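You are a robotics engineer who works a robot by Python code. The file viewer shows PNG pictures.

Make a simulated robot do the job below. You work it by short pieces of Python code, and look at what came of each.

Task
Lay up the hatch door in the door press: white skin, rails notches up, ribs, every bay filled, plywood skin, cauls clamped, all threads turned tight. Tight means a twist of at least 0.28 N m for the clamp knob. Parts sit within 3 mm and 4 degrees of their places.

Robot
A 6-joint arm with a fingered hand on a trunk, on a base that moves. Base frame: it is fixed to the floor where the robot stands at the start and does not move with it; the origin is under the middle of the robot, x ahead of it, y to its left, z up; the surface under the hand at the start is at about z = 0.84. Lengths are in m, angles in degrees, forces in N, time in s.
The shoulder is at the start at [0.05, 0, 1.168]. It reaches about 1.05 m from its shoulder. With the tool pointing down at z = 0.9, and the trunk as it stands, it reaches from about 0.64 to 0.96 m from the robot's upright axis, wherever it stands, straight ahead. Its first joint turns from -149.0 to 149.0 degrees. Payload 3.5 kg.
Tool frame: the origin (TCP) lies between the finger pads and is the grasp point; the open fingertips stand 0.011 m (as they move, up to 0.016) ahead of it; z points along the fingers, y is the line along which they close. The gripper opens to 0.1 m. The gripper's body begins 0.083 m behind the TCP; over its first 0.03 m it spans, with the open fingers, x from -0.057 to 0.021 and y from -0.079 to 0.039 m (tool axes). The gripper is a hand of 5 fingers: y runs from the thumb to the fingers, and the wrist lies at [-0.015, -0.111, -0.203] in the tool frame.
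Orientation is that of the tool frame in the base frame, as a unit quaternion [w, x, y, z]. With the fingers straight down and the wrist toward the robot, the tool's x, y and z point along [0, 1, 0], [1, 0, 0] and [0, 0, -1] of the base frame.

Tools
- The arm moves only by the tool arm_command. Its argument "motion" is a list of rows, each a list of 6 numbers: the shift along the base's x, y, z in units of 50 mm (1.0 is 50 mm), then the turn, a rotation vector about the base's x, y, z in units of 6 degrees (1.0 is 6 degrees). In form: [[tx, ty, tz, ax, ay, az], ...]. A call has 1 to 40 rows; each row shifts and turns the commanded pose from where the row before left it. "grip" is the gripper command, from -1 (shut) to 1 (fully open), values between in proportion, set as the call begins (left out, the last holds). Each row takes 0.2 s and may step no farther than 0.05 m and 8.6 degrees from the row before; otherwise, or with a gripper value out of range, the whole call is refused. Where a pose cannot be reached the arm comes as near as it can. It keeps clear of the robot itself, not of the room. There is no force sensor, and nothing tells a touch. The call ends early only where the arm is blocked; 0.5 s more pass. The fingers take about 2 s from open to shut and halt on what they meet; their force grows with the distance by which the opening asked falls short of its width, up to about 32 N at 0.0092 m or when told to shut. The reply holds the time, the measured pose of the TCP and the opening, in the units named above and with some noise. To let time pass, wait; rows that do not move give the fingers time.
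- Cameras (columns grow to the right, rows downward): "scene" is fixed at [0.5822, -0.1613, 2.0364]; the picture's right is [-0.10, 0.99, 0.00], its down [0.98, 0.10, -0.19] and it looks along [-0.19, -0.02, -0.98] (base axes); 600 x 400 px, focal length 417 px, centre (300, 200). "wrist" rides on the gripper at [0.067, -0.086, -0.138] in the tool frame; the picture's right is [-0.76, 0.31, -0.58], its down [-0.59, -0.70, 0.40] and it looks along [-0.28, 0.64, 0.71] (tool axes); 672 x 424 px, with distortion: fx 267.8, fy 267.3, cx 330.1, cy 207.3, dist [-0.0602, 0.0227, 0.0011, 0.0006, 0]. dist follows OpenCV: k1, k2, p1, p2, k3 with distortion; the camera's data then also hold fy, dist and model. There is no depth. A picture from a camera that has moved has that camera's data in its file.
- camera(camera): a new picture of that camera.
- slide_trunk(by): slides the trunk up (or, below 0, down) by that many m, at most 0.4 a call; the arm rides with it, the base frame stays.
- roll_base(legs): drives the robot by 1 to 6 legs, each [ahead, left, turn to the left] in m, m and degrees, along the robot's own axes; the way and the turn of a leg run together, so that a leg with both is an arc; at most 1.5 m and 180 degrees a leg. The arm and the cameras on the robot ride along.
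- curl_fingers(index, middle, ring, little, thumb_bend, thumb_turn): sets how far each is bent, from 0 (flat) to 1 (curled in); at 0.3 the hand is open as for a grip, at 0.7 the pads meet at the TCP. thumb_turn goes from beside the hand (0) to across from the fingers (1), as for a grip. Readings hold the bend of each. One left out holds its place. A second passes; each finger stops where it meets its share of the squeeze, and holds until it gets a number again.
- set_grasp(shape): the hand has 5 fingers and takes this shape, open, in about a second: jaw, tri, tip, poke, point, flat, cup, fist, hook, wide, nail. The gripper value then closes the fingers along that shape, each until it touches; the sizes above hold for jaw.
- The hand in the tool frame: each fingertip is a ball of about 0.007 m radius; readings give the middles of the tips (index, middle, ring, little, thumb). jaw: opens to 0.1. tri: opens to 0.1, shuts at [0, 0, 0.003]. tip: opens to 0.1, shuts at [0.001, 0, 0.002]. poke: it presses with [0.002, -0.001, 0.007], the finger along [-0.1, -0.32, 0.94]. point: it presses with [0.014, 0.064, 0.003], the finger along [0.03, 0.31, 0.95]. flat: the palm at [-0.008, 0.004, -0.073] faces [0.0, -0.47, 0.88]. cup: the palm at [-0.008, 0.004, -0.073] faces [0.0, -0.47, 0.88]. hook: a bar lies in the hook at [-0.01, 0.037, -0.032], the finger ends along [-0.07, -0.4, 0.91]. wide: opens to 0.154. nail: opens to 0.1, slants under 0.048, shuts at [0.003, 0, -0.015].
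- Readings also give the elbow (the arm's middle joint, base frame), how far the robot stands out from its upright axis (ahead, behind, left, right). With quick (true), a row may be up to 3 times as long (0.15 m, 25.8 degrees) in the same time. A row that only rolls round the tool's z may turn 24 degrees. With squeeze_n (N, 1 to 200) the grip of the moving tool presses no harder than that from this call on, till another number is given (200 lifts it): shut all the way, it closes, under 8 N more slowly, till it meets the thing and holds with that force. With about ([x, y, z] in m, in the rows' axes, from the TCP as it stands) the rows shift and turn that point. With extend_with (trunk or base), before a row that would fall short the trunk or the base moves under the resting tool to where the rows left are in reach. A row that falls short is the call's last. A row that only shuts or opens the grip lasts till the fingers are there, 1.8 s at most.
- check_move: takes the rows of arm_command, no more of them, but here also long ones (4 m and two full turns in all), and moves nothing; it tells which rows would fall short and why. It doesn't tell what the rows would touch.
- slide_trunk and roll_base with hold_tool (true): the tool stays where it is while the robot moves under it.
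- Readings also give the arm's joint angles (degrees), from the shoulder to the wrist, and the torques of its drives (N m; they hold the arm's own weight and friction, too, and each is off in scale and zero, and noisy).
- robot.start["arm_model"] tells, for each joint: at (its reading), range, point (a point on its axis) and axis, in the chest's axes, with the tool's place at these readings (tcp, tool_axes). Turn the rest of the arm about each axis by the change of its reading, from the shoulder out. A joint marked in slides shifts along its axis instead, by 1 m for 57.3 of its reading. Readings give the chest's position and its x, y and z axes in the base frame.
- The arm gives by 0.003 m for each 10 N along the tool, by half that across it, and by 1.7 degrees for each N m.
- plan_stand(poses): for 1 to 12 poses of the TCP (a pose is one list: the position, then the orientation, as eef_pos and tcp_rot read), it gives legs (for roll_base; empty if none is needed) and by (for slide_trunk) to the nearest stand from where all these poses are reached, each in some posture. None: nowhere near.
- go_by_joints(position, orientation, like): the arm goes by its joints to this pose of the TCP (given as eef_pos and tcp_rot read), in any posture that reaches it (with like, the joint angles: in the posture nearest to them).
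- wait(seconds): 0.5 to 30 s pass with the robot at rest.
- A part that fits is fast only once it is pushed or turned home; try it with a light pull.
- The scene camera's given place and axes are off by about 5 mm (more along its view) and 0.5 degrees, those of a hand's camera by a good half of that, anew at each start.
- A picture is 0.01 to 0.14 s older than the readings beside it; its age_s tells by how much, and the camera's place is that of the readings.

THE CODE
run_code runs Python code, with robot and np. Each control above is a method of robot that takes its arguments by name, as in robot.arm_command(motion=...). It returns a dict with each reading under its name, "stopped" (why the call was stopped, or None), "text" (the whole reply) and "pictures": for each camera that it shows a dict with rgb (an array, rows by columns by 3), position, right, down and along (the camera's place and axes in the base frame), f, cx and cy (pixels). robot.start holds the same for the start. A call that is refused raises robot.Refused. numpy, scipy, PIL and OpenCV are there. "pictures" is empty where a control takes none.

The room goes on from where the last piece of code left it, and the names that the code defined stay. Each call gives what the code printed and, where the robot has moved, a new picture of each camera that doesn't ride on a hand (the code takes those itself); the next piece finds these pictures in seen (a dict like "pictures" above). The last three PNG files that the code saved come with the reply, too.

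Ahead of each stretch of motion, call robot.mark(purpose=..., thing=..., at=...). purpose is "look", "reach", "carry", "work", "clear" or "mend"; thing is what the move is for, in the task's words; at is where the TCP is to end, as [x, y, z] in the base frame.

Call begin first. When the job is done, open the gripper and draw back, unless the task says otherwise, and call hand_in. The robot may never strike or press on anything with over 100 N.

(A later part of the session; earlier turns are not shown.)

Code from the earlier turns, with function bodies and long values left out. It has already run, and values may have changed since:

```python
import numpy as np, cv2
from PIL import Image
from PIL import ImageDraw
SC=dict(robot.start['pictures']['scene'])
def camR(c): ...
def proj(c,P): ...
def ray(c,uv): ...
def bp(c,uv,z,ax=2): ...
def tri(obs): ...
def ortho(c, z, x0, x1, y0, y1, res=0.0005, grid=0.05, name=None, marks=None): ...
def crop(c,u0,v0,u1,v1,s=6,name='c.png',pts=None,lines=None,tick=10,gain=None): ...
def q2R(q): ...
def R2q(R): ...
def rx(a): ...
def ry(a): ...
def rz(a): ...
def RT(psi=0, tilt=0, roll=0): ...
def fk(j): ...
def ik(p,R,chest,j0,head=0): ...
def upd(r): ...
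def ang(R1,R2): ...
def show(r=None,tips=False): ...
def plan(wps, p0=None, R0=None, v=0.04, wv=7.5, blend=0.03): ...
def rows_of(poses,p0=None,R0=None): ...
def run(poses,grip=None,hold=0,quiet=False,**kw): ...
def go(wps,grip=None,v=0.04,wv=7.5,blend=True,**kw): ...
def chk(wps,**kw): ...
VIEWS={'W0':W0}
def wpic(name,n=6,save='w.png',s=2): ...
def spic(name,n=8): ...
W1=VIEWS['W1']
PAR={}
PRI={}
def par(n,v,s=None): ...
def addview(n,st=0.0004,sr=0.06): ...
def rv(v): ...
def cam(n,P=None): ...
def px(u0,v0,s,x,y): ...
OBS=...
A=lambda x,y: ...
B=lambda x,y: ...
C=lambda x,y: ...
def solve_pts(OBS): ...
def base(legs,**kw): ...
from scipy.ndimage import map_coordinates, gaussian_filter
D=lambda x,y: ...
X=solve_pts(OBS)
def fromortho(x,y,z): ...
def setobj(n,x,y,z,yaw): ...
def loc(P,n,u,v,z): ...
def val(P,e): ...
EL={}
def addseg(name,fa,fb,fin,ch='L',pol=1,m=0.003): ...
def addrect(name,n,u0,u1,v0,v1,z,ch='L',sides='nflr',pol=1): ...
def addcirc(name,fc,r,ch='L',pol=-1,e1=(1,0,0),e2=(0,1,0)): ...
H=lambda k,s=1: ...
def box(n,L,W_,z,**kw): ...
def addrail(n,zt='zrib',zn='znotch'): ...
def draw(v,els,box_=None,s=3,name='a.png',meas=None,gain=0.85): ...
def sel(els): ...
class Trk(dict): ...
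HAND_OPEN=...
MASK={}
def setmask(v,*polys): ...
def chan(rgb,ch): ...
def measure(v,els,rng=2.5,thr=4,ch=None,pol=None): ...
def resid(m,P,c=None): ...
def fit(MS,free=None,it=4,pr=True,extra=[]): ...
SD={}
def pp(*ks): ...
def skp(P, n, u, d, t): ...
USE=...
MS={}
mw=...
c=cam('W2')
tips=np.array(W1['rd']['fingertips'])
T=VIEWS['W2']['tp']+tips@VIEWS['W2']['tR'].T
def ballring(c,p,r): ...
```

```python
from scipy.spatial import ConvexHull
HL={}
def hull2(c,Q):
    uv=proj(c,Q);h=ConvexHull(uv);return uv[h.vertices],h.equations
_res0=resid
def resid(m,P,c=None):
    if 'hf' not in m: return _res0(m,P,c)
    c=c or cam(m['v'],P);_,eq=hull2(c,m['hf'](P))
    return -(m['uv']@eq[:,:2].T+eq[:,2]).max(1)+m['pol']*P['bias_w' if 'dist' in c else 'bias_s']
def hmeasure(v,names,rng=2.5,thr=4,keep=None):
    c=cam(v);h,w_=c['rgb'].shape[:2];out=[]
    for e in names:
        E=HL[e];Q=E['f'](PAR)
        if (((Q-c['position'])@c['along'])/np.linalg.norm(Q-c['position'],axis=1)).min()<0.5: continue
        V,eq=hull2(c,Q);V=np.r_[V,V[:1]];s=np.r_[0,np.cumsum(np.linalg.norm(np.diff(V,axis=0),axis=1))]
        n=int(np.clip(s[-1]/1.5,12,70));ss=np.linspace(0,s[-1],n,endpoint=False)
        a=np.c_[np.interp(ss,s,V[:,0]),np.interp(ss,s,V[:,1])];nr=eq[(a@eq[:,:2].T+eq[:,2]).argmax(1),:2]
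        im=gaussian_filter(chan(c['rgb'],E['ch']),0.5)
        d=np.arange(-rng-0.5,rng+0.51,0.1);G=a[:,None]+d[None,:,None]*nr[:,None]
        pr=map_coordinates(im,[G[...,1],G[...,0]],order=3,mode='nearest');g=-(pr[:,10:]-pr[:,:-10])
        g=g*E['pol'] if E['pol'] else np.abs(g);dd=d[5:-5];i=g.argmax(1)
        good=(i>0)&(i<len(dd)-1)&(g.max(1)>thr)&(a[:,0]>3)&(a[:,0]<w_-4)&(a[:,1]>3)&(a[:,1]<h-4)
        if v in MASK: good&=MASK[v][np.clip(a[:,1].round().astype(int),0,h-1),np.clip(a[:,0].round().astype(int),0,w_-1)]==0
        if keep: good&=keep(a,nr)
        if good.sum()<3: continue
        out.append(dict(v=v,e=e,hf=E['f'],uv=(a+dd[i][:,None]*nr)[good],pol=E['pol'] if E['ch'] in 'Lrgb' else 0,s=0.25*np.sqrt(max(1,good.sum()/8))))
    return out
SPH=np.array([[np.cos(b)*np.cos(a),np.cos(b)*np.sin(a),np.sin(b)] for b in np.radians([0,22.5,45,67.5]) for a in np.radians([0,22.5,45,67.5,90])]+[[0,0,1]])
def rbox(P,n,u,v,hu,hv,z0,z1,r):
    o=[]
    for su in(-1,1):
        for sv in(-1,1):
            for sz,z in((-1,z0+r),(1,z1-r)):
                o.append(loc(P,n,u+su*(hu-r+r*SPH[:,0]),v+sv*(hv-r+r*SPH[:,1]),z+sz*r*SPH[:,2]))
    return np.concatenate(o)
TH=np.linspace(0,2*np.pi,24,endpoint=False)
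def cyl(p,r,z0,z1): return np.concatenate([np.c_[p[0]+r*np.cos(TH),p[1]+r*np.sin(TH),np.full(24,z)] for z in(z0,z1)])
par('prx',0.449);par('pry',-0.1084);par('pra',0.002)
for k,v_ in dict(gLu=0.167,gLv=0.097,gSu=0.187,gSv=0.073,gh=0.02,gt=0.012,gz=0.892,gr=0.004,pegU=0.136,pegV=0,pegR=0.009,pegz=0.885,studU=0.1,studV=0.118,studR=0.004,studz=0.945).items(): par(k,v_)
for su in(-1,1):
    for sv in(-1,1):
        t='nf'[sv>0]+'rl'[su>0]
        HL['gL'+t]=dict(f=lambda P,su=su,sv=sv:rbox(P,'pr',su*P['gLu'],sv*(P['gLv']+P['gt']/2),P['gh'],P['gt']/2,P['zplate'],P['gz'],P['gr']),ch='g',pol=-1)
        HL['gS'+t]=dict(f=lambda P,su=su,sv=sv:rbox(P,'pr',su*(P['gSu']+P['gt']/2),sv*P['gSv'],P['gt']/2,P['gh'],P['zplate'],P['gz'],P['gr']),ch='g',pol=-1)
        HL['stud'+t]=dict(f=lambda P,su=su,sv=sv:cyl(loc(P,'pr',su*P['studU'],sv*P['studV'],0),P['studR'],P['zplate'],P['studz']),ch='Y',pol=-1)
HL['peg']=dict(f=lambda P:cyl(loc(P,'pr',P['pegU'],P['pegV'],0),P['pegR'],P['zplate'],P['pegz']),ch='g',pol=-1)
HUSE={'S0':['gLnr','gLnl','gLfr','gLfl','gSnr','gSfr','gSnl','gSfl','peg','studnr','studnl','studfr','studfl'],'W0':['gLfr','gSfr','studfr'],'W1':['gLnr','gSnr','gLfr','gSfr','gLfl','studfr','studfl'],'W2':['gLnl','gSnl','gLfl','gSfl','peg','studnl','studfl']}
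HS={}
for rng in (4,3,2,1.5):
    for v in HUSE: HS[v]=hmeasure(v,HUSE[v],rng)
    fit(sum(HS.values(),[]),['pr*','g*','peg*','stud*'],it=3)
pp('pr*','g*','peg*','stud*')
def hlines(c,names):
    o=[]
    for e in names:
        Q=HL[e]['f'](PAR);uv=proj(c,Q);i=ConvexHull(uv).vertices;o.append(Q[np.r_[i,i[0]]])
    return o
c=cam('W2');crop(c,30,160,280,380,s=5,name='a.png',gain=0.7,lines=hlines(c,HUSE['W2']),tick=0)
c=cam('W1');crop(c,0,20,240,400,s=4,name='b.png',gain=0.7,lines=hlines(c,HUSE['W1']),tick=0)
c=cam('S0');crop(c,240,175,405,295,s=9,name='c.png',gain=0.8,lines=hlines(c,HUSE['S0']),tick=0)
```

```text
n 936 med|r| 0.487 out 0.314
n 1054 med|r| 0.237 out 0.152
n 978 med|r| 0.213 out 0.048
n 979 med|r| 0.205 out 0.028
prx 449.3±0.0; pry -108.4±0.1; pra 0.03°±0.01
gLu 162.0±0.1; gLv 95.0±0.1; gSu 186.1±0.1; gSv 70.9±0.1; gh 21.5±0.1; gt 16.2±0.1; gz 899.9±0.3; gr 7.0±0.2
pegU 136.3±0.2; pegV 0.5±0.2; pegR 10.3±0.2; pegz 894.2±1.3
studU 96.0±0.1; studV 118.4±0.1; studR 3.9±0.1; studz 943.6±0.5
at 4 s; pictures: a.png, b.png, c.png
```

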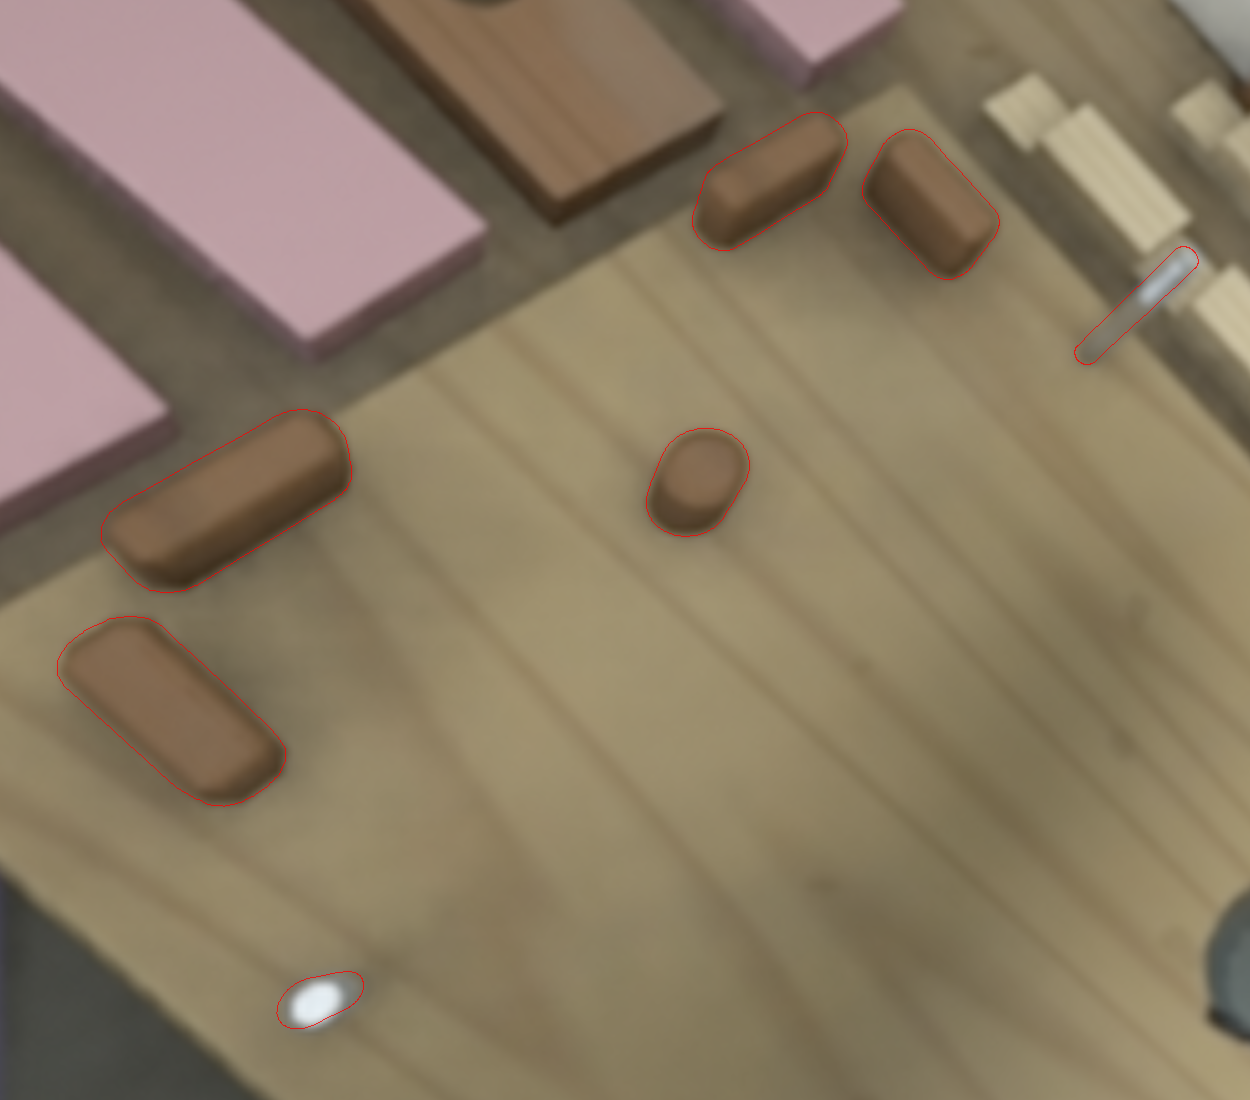

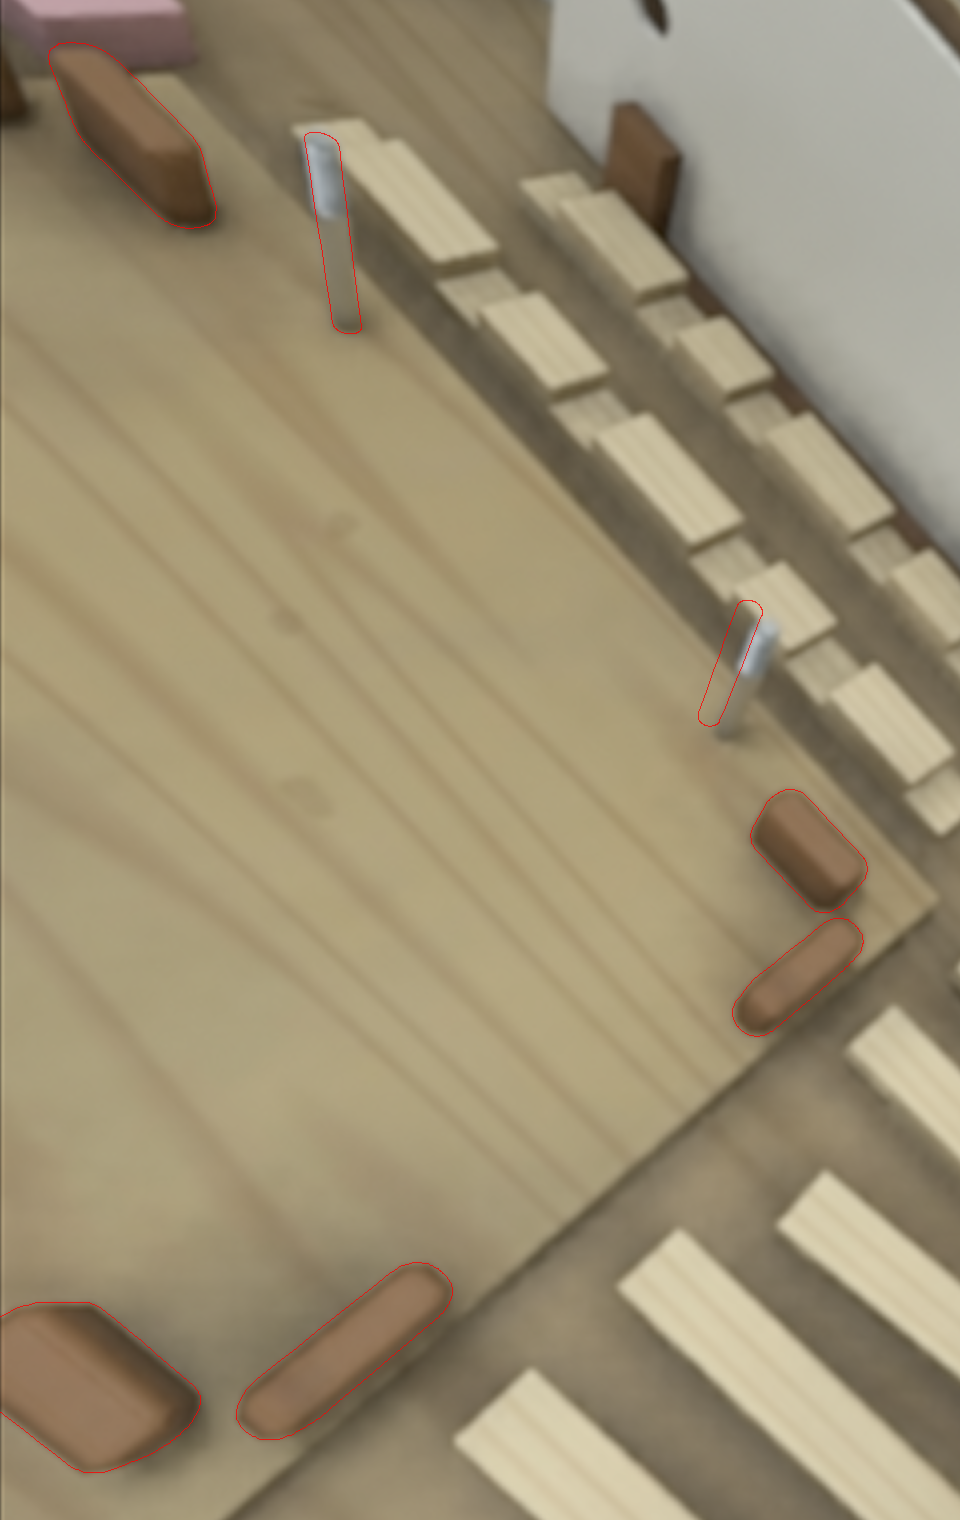

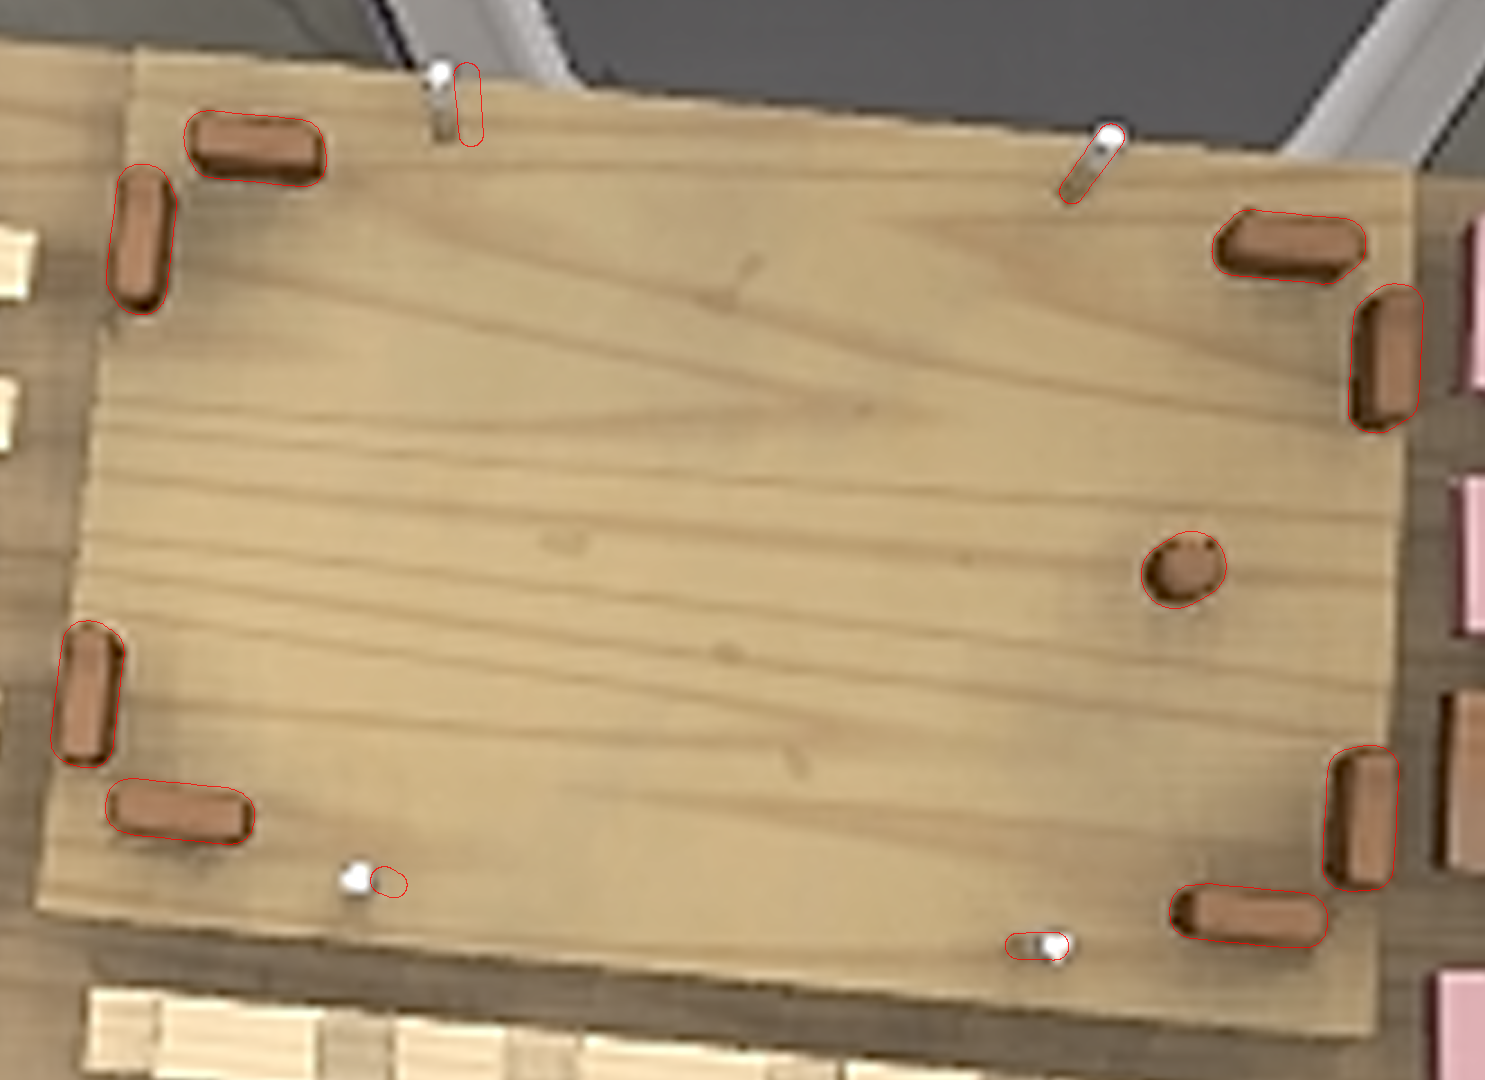

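```python
par('studUr',-0.103)
for sv in(-1,1):
    HL['stud'+'nf'[sv>0]+'r']['f']=lambda P,sv=sv:cyl(loc(P,'pr',P['studUr'],sv*P['studV'],0),P['studR'],P['zplate'],P['studz'])
def G(w_): return float(np.clip(w_/0.05-1,-1,1))
def shape(s):
    r=robot.set_grasp(shape=s);upd(r);show(tips=True)
robot.mark(purpose='reach',thing='white skin',at=[0.695,-0.108,1.075])
shape('tri')
go([((0.62,-0.10,1.12),RT(3,8)),((0.695,-0.108,1.075),RT(0,10),0.02)],grip=G(0.016),v=0.03)
show(tips=True)
wpic('W3');spic('S3')
```

```text
t 5.4 p [0.4484, -0.0637, 1.1376] err mm [ 0.1 -0.4  0. ] deg [0. 0. 0.] w 0.0997 stop None
  j [49.3, 108.1, 0.0, 4.4, 32.7, -90.1, -58.8] tq [2.27, 16.45, -0.1, 6.15, 1.07, 0.42, -0.02] base [-0.049, 0.2963, -0.0] chest z 1.1663
  tips [[0.0077, 0.0549, 0.0007], [-0.0091, 0.057, 0.0042], [-0.0245, -0.0149, -0.036], [-0.0349, -0.013, -0.0424], [0.0001, -0.0578, 0.0034]] bend [0.31, 0.3, 0.91, 0.91, 0.29, 0.98]
t 8.7 p [0.6951, -0.1064, 1.0749] err mm [ 0.1  1.6 -0.1] deg [-0.09 -0.31  0.15] w 0.0156 stop None
  j [37.3, 97.2, 0.0, 12.3, 30.9, -60.5, -43.9] tq [2.42, 22.54, 0.23, 2.66, 0.97, 0.76, -0.03] base [-0.049, 0.2964, -0.0] chest z 1.1682
t 8.7 p [0.6951, -0.1064, 1.0749] err mm [ 0.1  1.6 -0.1] deg [-0.09 -0.31  0.15] w 0.0156 stop None
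  j [37.3, 97.2, 0.0, 12.3, 30.9, -60.5, -43.9] tq [2.42, 22.54, 0.23, 2.66, 0.97, 0.76, -0.03] base [-0.049, 0.2964, -0.0] chest z 1.1682
  tips [[0.0079, 0.0148, 0.0038], [-0.0079, 0.0152, 0.0037], [-0.0242, -0.0159, -0.0412], [-0.0336, -0.0165, -0.0486], [0.0004, -0.0155, 0.0032]] bend [0.64, 0.64, 0.94, 0.96, 0.64, 1.0]
at 9 s; pictures: scene, w.png
```

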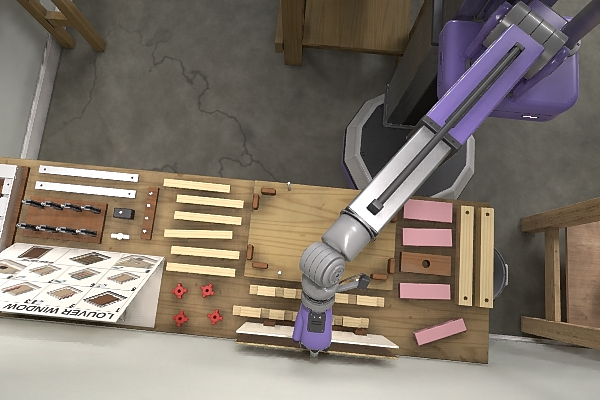

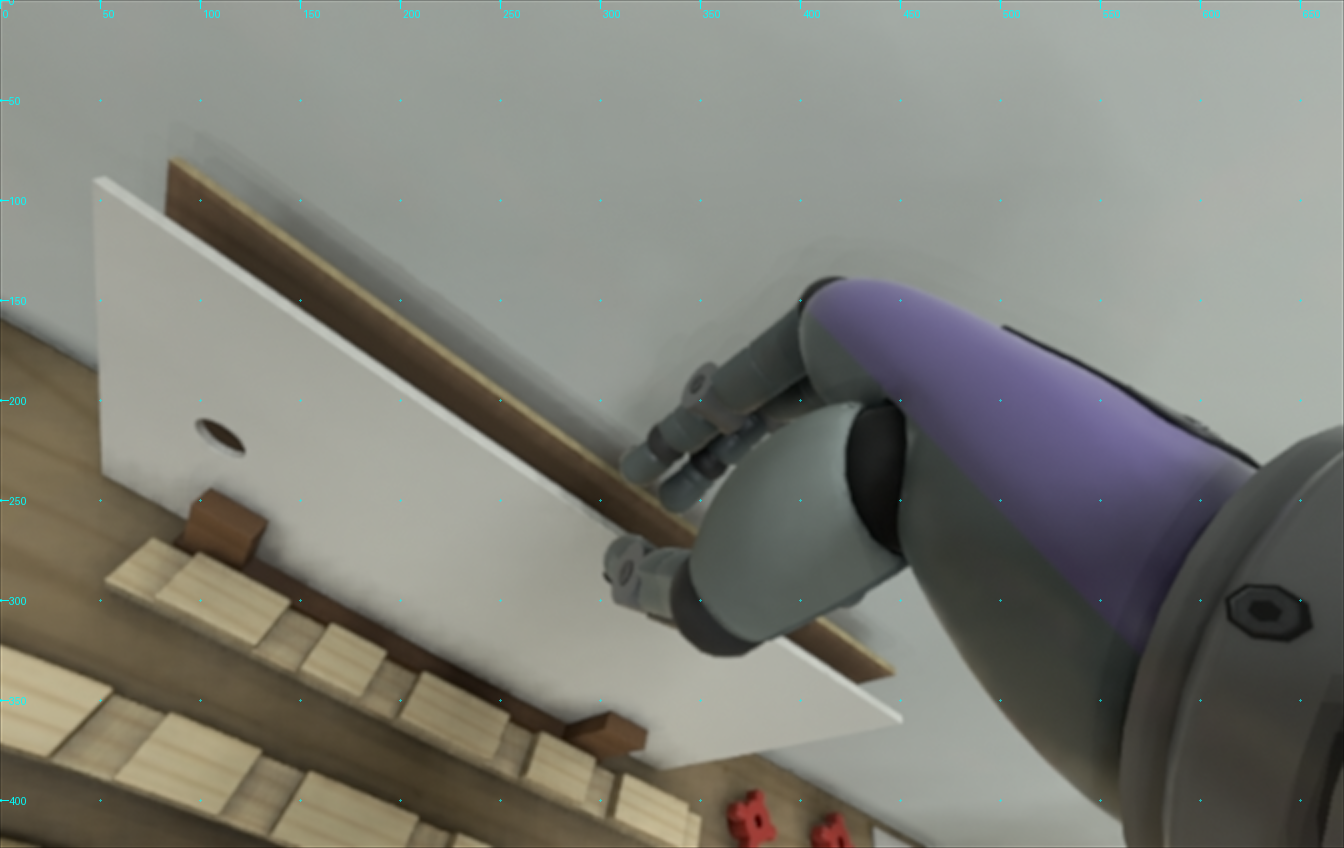

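```python
HAND_N=np.array([(303,228),(340,185),(398,142),(415,130),(672,150),(672,424),(555,424),(520,370),(460,295),(430,312),(380,332),(345,332),(296,300),(296,262),(325,258)],np.int32)
addview('W3');setmask('W3',HAND_N)
par('zpl',1.041);par('plT',0.004)
def skp(P,n,u,d,t): return loc(P,n,u,t-d*np.sin(P[n+'_la']),P['zsk' if n=='wh' else 'zpl']-d*np.cos(P[n+'_la']))
S_=lambda su,sd,st:(lambda P:skp(P,'pl',su*P['skL']/2,sd*P['skW'],st*P['plT']))
addseg('pl.tb',S_(-1,0,1),S_(1,0,1),S_(0,.5,0),'Y',1);addseg('pl.l',S_(1,0,0),S_(1,0.15,0),S_(0,.5,0),'Y',1);addseg('pl.r',S_(-1,0,0),S_(-1,0.15,0),S_(0,.5,0),'Y',1)
par('holeD',0.095);addcirc('wh.h',lambda P:skp(P,'wh',P['holeU'],P['holeD'],0),'holeR',e1=(0,1,0),e2=(0,0,1))
USE['W3']=['rail*','wh.tb','wh.tf','wh.r','wh.l','pl.tb','pl.tf','pl.l','pl.r','k_fl','k_fr']
W3=VIEWS['W3']
MS['W3']=measure('W3',USE['W3'],4);fit(MS['W3'],['W3*','ply','zpl','plT'])
def tipcon(v,i,uv,s=0.8):
    return lambda P:(proj(cam(VIEWS[v],P),VIEWS[v]['tp']+VIEWS[v]['tR']@np.array(VIEWS[v]['rd']['fingertips'][i]))[0]-uv)/s
EX=[tipcon('W2',0,(341.0,191.6),1.2),tipcon('W2',1,(355.2,205.3),1.2),tipcon('W2',2,(373.3,215.8),1.2)]
for rng in (2,1.5):
    for v in USE: MS[v]=measure(v,USE[v],rng)
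    fit(sum(MS.values(),[]),extra=EX,it=3)
for v in HUSE: HS[v]=hmeasure(v,HUSE[v],2)
fit(sum(HS.values(),[]),['pr*','g*','peg*','stud*'],it=3)
mw=measure('S0',['wallR','wallL'],3)+measure('W0',['wallR'],3)+measure('W1',['wallR','wallL'],3)+measure('W2',['wallL'],3);fit(mw,['wallx','walla','zb'])
pp('wt*','wr*','W3*','z*','sk*','wh*','plx','ply','pla','plT','pl_la','wallx','pr*','g*','peg*','stud*')
draw('W3',USE['W3']+['wh.h'],(0,50,470,424),3,'a.png')
def toolplane(v,x,name,y0=-0.1,y1=0.08,z0=-0.13,z1=0.03,res=0.00015):
    c=cam(VIEWS[v]);V=VIEWS[v];Y,Z=np.meshgrid(np.arange(y0,y1,res),np.arange(z0,z1,res))
    Pt=V['tp']+np.stack([np.full(Y.size,x),Y.ravel(),Z.ravel()],1)@V['tR'].T
    uv=proj(c,Pt).reshape(Y.shape+(2,)).astype(np.float32)
    o=cv2.remap(np.asarray(c['rgb'],np.float32),uv[...,0],uv[...,1],cv2.INTER_CUBIC);o=255*(np.clip(o,0,255)/255)**0.7
    im=Image.fromarray(o.astype(np.uint8));d=ImageDraw.Draw(im,'RGBA')
    for g in np.arange(np.ceil(y0/.01)*.01,y1,.01): u=(g-y0)/res;d.line([(u,0),(u,im.height)],fill=(0,255,255,70));d.text((u+2,2),'%.0f'%(g*1000),fill=(0,0,255,255))
    for g in np.arange(np.ceil(z0/.01)*.01,z1,.01): u=(g-z0)/res;d.line([(0,u),(im.width,u)],fill=(0,255,255,70));d.text((2,u),'%.0f'%(g*1000),fill=(0,0,255,255))
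    for t in V['rd']['fingertips']:
        a,b=(t[1]-y0)/res,(t[2]-z0)/res;r=0.007/res;d.ellipse([a-r,b-r,a+r,b+r],outline=(255,0,0,200))
    im.save(name)
toolplane('W3',0.010,'b.png');toolplane('W3',0.0,'c.png')
```

```text
n 855 med|r| 0.160 out 0.018
n 6031 med|r| 0.083 out 0.007
n 6024 med|r| 0.059 out 0.005
n 1067 med|r| 0.170 out 0.031
n 199 med|r| 0.086 out 0.01
wt0 1.9±0.5; wt1 2.4±0.5; wt2 2.0±1.4
wr0 -0.27°±0.05; wr1 0.05°±0.05; wr2 -0.01°±0.05
W3_t0 0.3±0.3; W3_r0 0.04°±0.04; W3_t1 0.2±0.3; W3_r1 0.03°±0.05; W3_t2 0.5±0.3; W3_r2 -0.01°±0.03
zrib 865.8±1.1; znotch 853.8±1.1; zf 865.5±1.2; zcaul 875.5±1.2; zplate 859.1±1.2; zknob 864.4±1.1; zsk 1039.4±1.1; zb 839.7±0.3; zpl 1039.1±1.1
skL 371.1±0.4; skW 187.3±0.4; skT 4.1±0.1
whx 707.2±1.1; why -108.3±0.7; wha 0.15°±0.06; wh_la 0.09°±0.09
plx 731.6±1.2
ply -108.0±0.7
pla 0.16°±0.07
plT 3.9±0.1
pl_la -0.99°±0.49
wallx 754.1±0.2
prx 449.0±0.0; pry -108.6±0.1; pra 0.03°±0.01
gLu 161.8±0.1; gLv 95.0±0.1; gSu 186.0±0.1; gSv 70.8±0.1; gh 21.4±0.1; gt 16.1±0.1; gz 898.5±0.3; gr 6.9±0.2
pegU 136.1±0.2; pegV 0.4±0.2; pegR 10.3±0.2; pegz 892.6±1.3
studU 95.2±0.1; studV 117.8±0.1; studR 3.8±0.1; studz 942.6±0.4; studUr -104.3±0.1
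at 9 s; pictures: a.png, b.png, c.png
```

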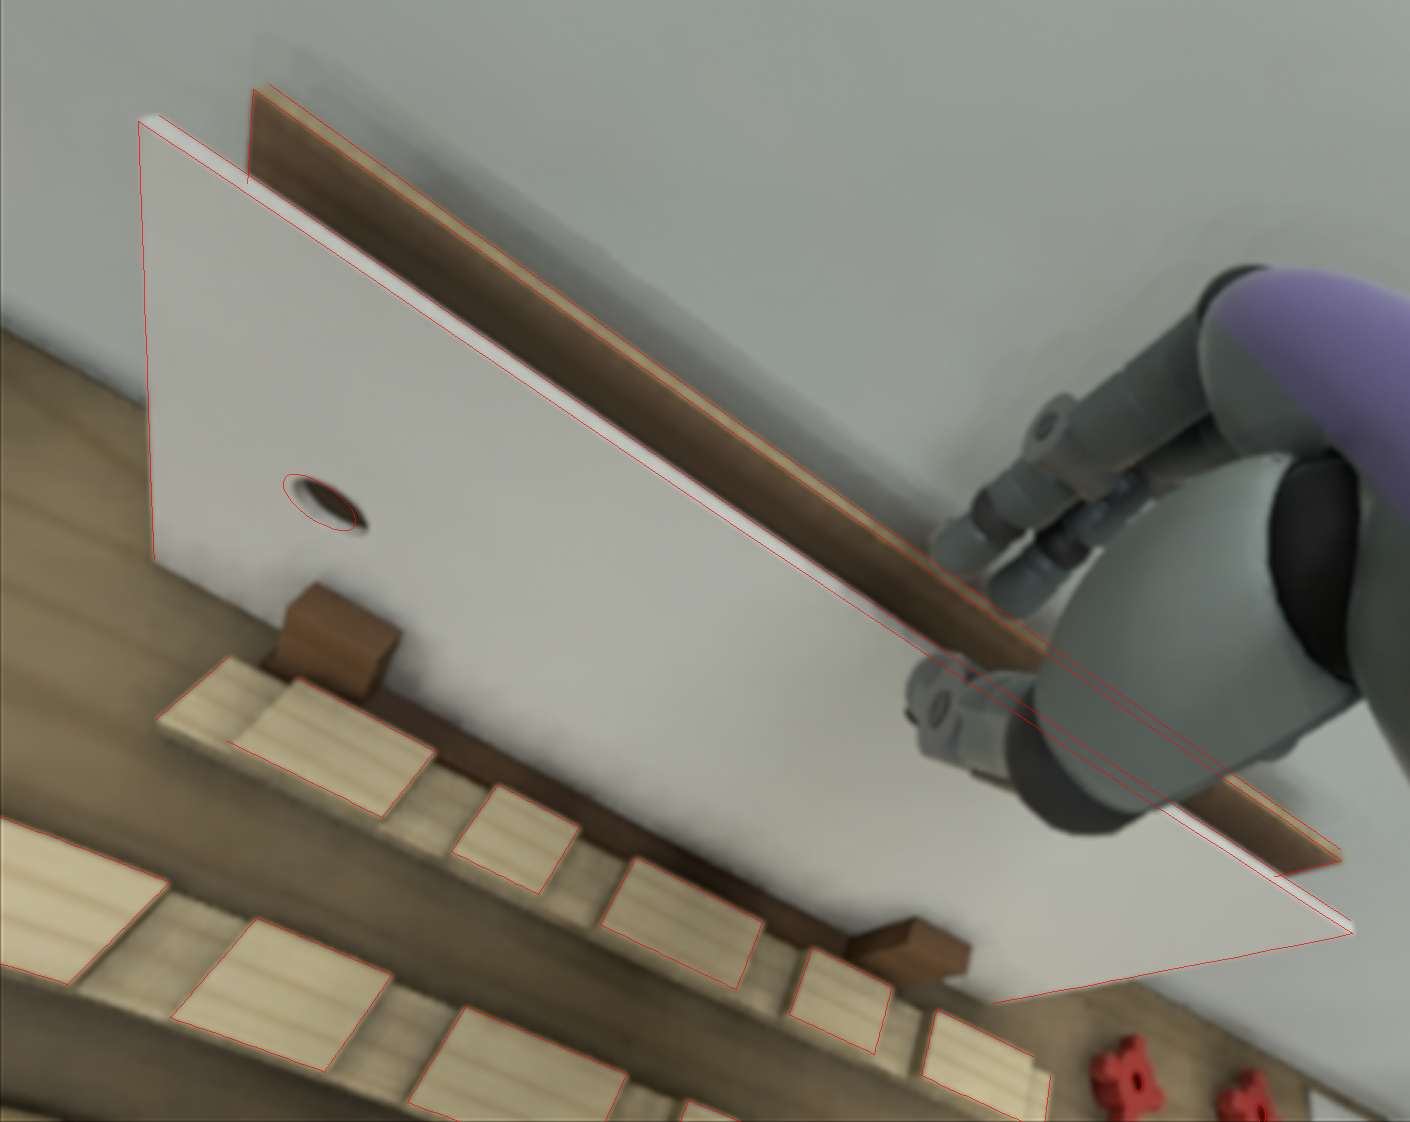

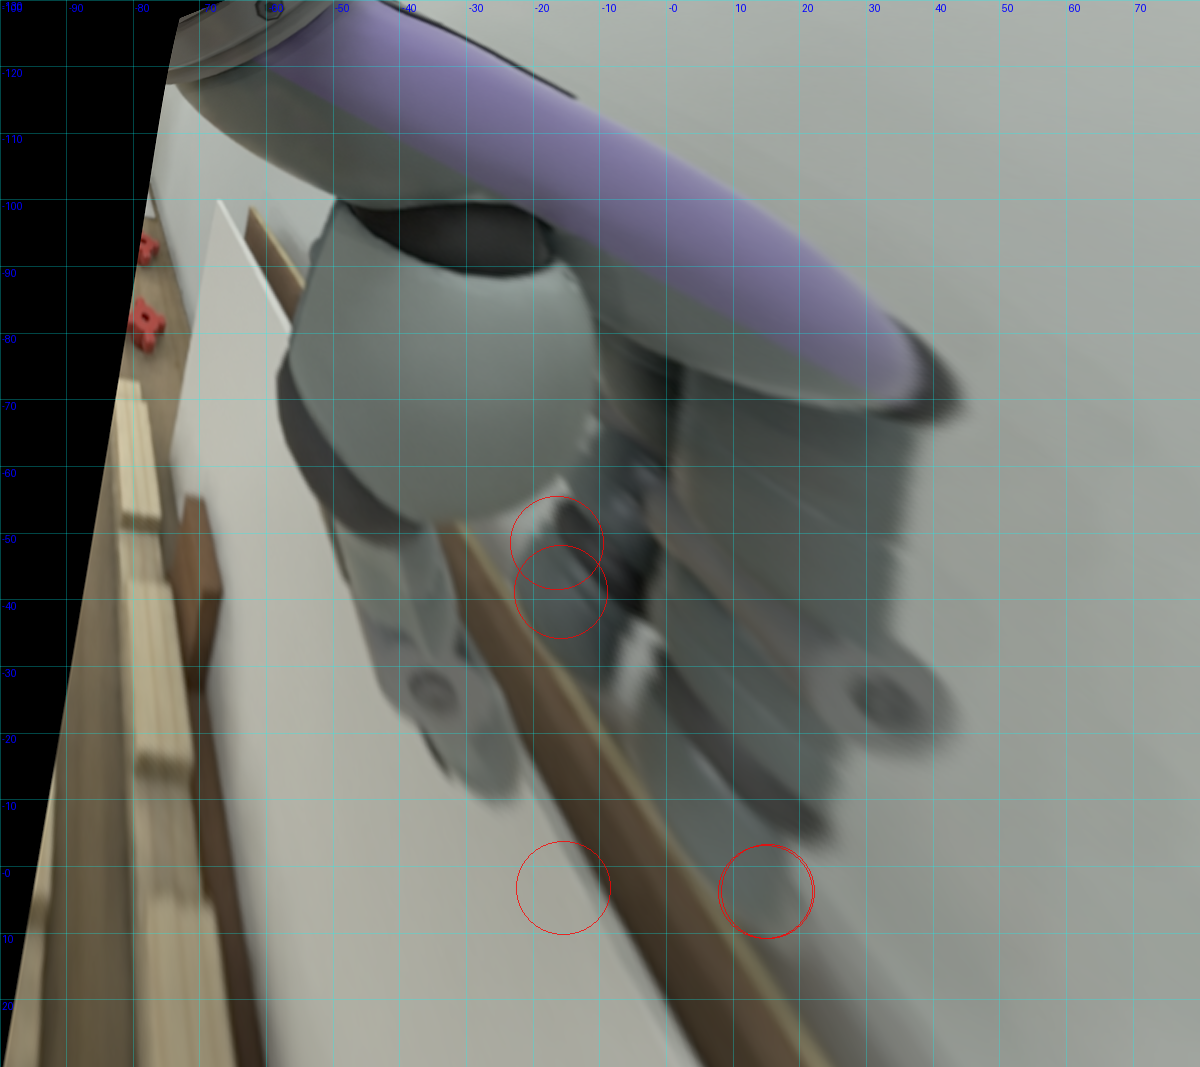

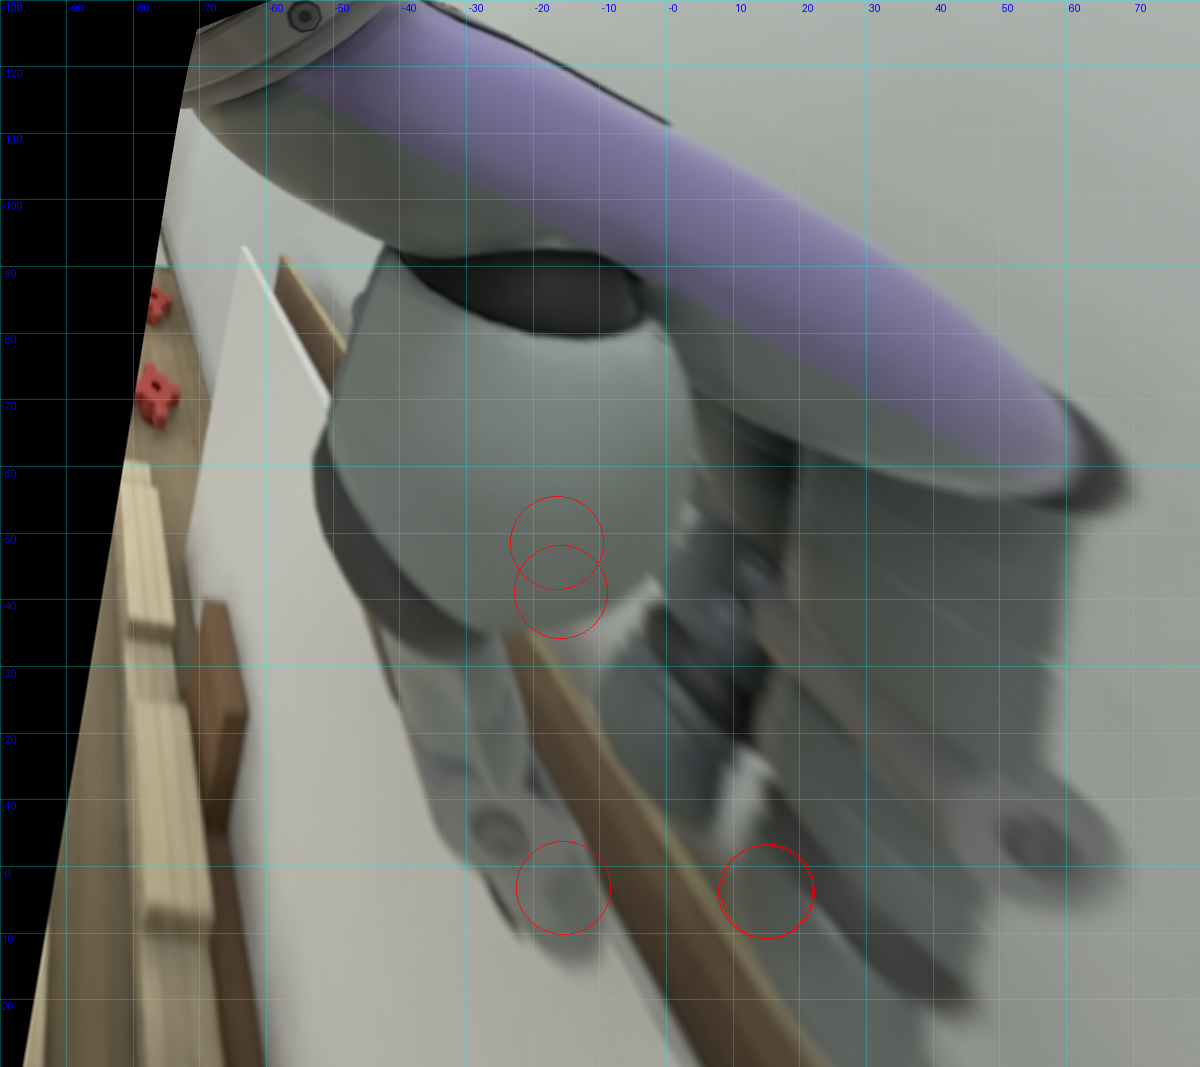

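```python
robot.mark(purpose='reach',thing='white skin',at=[0.7088,-0.109,1.028])
go([((0.7052,-0.1093,1.056),RT(0,9),0.012),((0.7052,-0.1093,1.028),RT(0,8),0.007)])
c=wpic('W4',save=None);addview('W4');crop(c,200,150,450,400,s=4,name='w.png',gain=0.8,tick=0,lines=[EL[e]['f'](PAR,np.array([0.2,0.8])) for e in ('wh.tb','wh.tf','pl.tf','pl.tb')])
```

```text
t 10.2 p [0.7036, -0.108, 1.0292] err mm [-1.6  1.3  1.2] deg [0.16 0.05 0.09] w 0.0156 stop None
  j [36.6, 93.8, 0.0, 12.9, 29.7, -58.8, -44.3] tq [1.79, 22.03, -0.05, 1.0, 0.89, 0.76, -0.02] base [-0.049, 0.2964, -0.0] chest z 1.1682
at 10 s; pictures: scene, w.png
```

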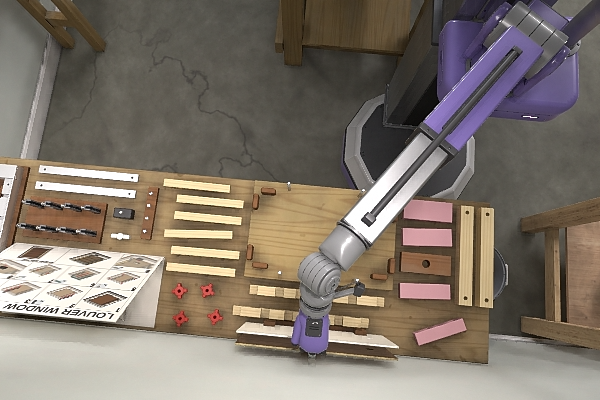

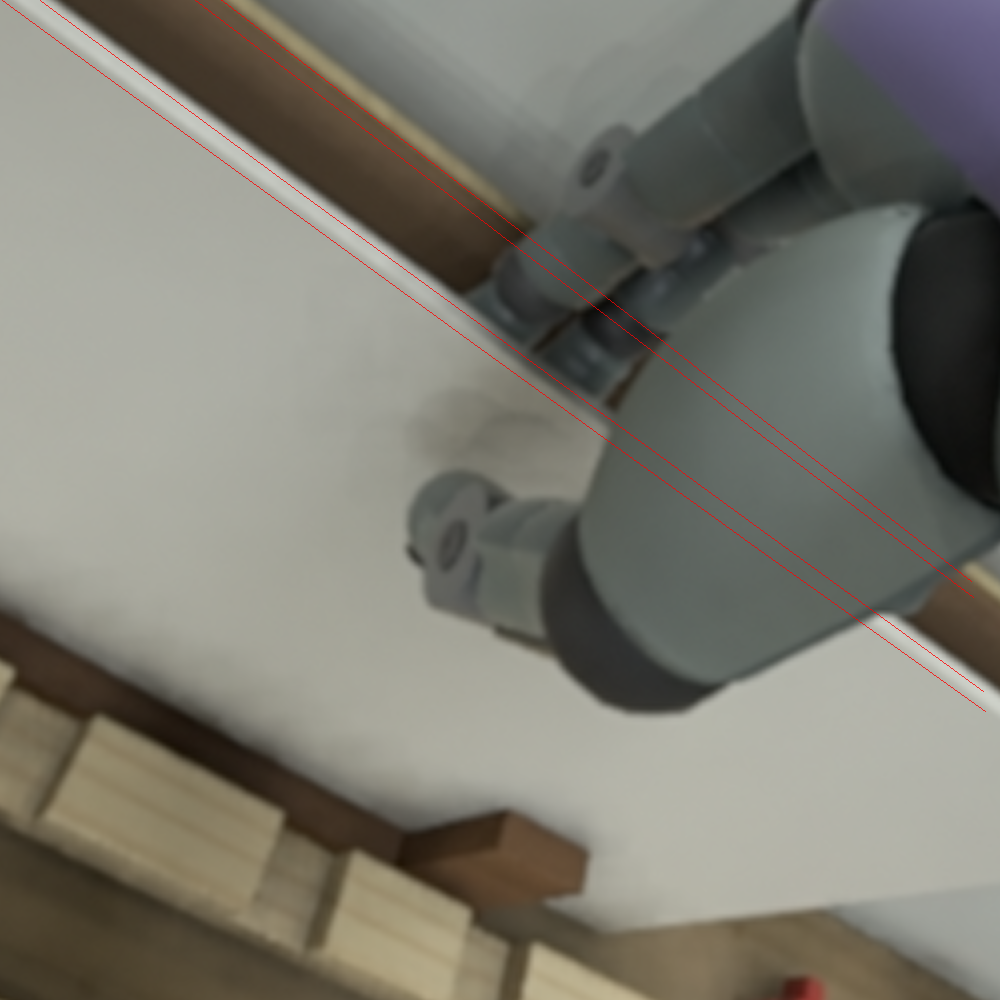

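```python
setmask('W4',HAND_N)
old=dict(PAR)
m=measure('W4',['rail*'],3);fit(m,['W4*']);pp('W4*')
for rng in(6,2):
    m=measure('W4',['pl.tb','pl.tf','wh.tb','wh.tf'],rng);fit(m,['plx','whx'])
pp('plx','whx');PAR['plx']=old['plx'];PAR['whx']=old['whx']
r=robot.wait(seconds=0.5);upd(r);show(tips=True)
```

```text
n 661 med|r| 0.142 out 0.021
W4_t0 0.2±0.2; W4_r0 0.10°±0.03; W4_t1 0.1±0.2; W4_r1 0.03°±0.05; W4_t2 -0.1±0.1; W4_r2 -0.00°±0.01
n 113 med|r| 0.144 out 0.035
n 111 med|r| 0.144 out 0.0
plx 734.2±0.1
whx 707.2±0.1
t 10.7 p [0.7035, -0.1079, 1.0292] err mm [-1.7  1.4  1.2] deg [0.16 0.05 0.09] w 0.0156 stop None
  j [36.6, 93.8, 0.0, 12.9, 29.6, -58.8, -44.3] tq [2.34, 22.51, 0.06, 1.42, 0.95, 0.76, -0.03] base [-0.049, 0.2964, -0.0] chest z 1.1682
  tips [[0.0079, 0.0148, 0.0038], [-0.0089, 0.0149, 0.0051], [-0.0242, -0.0159, -0.0412], [-0.0336, -0.0165, -0.0486], [0.0004, -0.0155, 0.0032]] bend [0.64, 0.64, 0.94, 0.96, 0.64, 1.0]
at 11 s; pictures: scene
```

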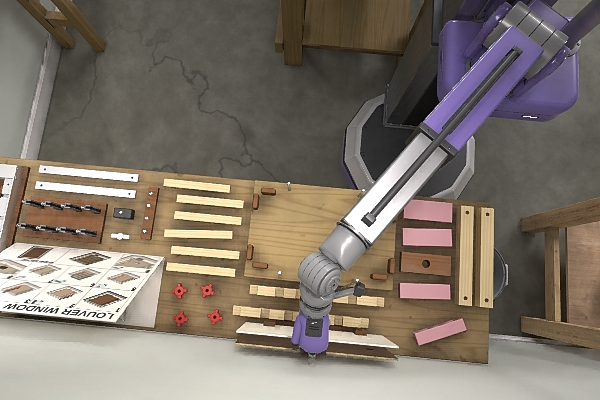

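```python
robot.mark(purpose='reach',thing='white skin',at=[0.708,-0.109,1.028])
go([((0.7085,-0.1093,1.027),RT(0,8),0.002)],grip=-1,hold=3)
show(tips=True)
c=wpic('W5',save=None);crop(c,200,150,450,400,s=4,name='w.png',gain=0.8,tick=0,lines=[EL[e]['f'](PAR,np.array([0.2,0.8])) for e in ('wh.tb','wh.tf','pl.tf','pl.tb')])
```

```text
t 12.1 p [0.7073, -0.1087, 1.0269] err mm [-1.2  0.6 -0.1] deg [0.08 0.13 0.09] w 0.005 stop None
  j [36.3, 93.7, 0.0, 13.1, 29.5, -58.5, -44.2] tq [2.47, 23.23, 0.12, 0.95, 0.96, 0.77, -0.03] base [-0.049, 0.2964, -0.0] chest z 1.1682
t 12.1 p [0.7073, -0.1087, 1.0269] err mm [-1.2  0.6 -0.1] deg [0.08 0.13 0.09] w 0.005 stop None
  j [36.3, 93.7, 0.0, 13.1, 29.5, -58.5, -44.2] tq [2.47, 23.23, 0.12, 0.95, 0.96, 0.77, -0.03] base [-0.049, 0.2964, -0.0] chest z 1.1682
  tips [[0.0083, 0.0105, 0.0027], [-0.0082, 0.0079, 0.0034], [-0.0242, -0.0159, -0.0412], [-0.0336, -0.0165, -0.0486], [0.0001, -0.0103, 0.0031]] bend [0.67, 0.69, 0.94, 0.96, 0.68, 1.0]
at 12 s; pictures: scene, w.png
```

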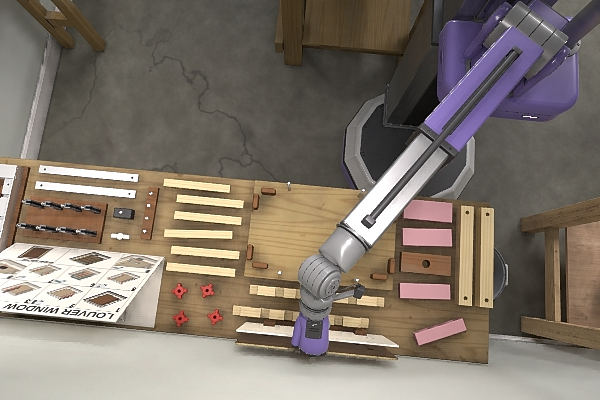

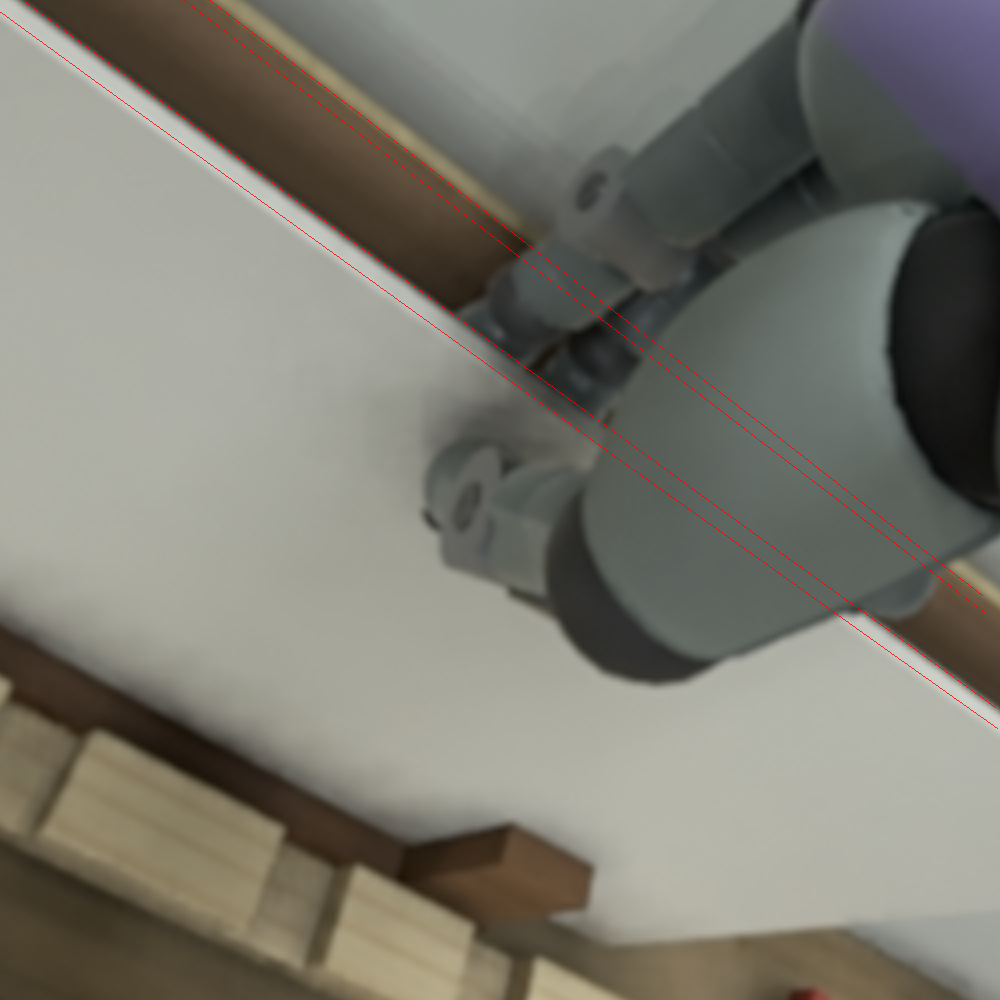

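```python
print('post top',bp(cam('W1'),[A(585,298),A(662,383)],0.7055,0))
robot.mark(purpose='carry',thing='white skin',at=[0.695,-0.109,1.14])
go([((0.7075,-0.1093,1.045),RT(0,6),0.008),((0.707,-0.1093,1.07),RT(0,2),0.012),((0.705,-0.1093,1.10),RT(0,0),0.015),((0.695,-0.1093,1.14),RT(0,0),0.02)])
show(tips=True)
c=wpic('W6');s=spic('S6');crop(s,220,260,420,400,s=6,name='s.png')
```

```text
post top [[ 0.7055     -0.21321109  0.90112635]
 [ 0.7055     -0.24157676  0.90170177]]
t 14.6 p [0.6936, -0.1076, 1.1401] err mm [-1.4  1.7  0.1] deg [-0.32 -0.16  0.  ] w 0.0003 stop None
  j [35.7, 103.8, 0.0, 14.7, 21.5, -73.2, -36.5] tq [1.97, 26.62, -0.22, 4.84, 1.11, 0.94, 0.06] base [-0.049, 0.2964, -0.0] chest z 1.1682
t 14.6 p [0.6936, -0.1076, 1.1401] err mm [-1.4  1.7  0.1] deg [-0.32 -0.16  0.  ] w 0.0003 stop None
  j [35.7, 103.8, 0.0, 14.7, 21.5, -73.2, -36.5] tq [1.97, 26.62, -0.22, 4.84, 1.11, 0.94, 0.06] base [-0.049, 0.2964, -0.0] chest z 1.1682
  tips [[0.0093, 0.0067, 0.0017], [-0.0094, 0.0065, 0.0038], [-0.0227, -0.0195, -0.0538], [-0.0319, -0.0165, -0.0631], [0.0003, -0.0071, 0.0022]] bend [0.71, 0.71, 1.0, 1.0, 0.69, 1.0]
at 15 s; pictures: scene, w.png, s.png
```

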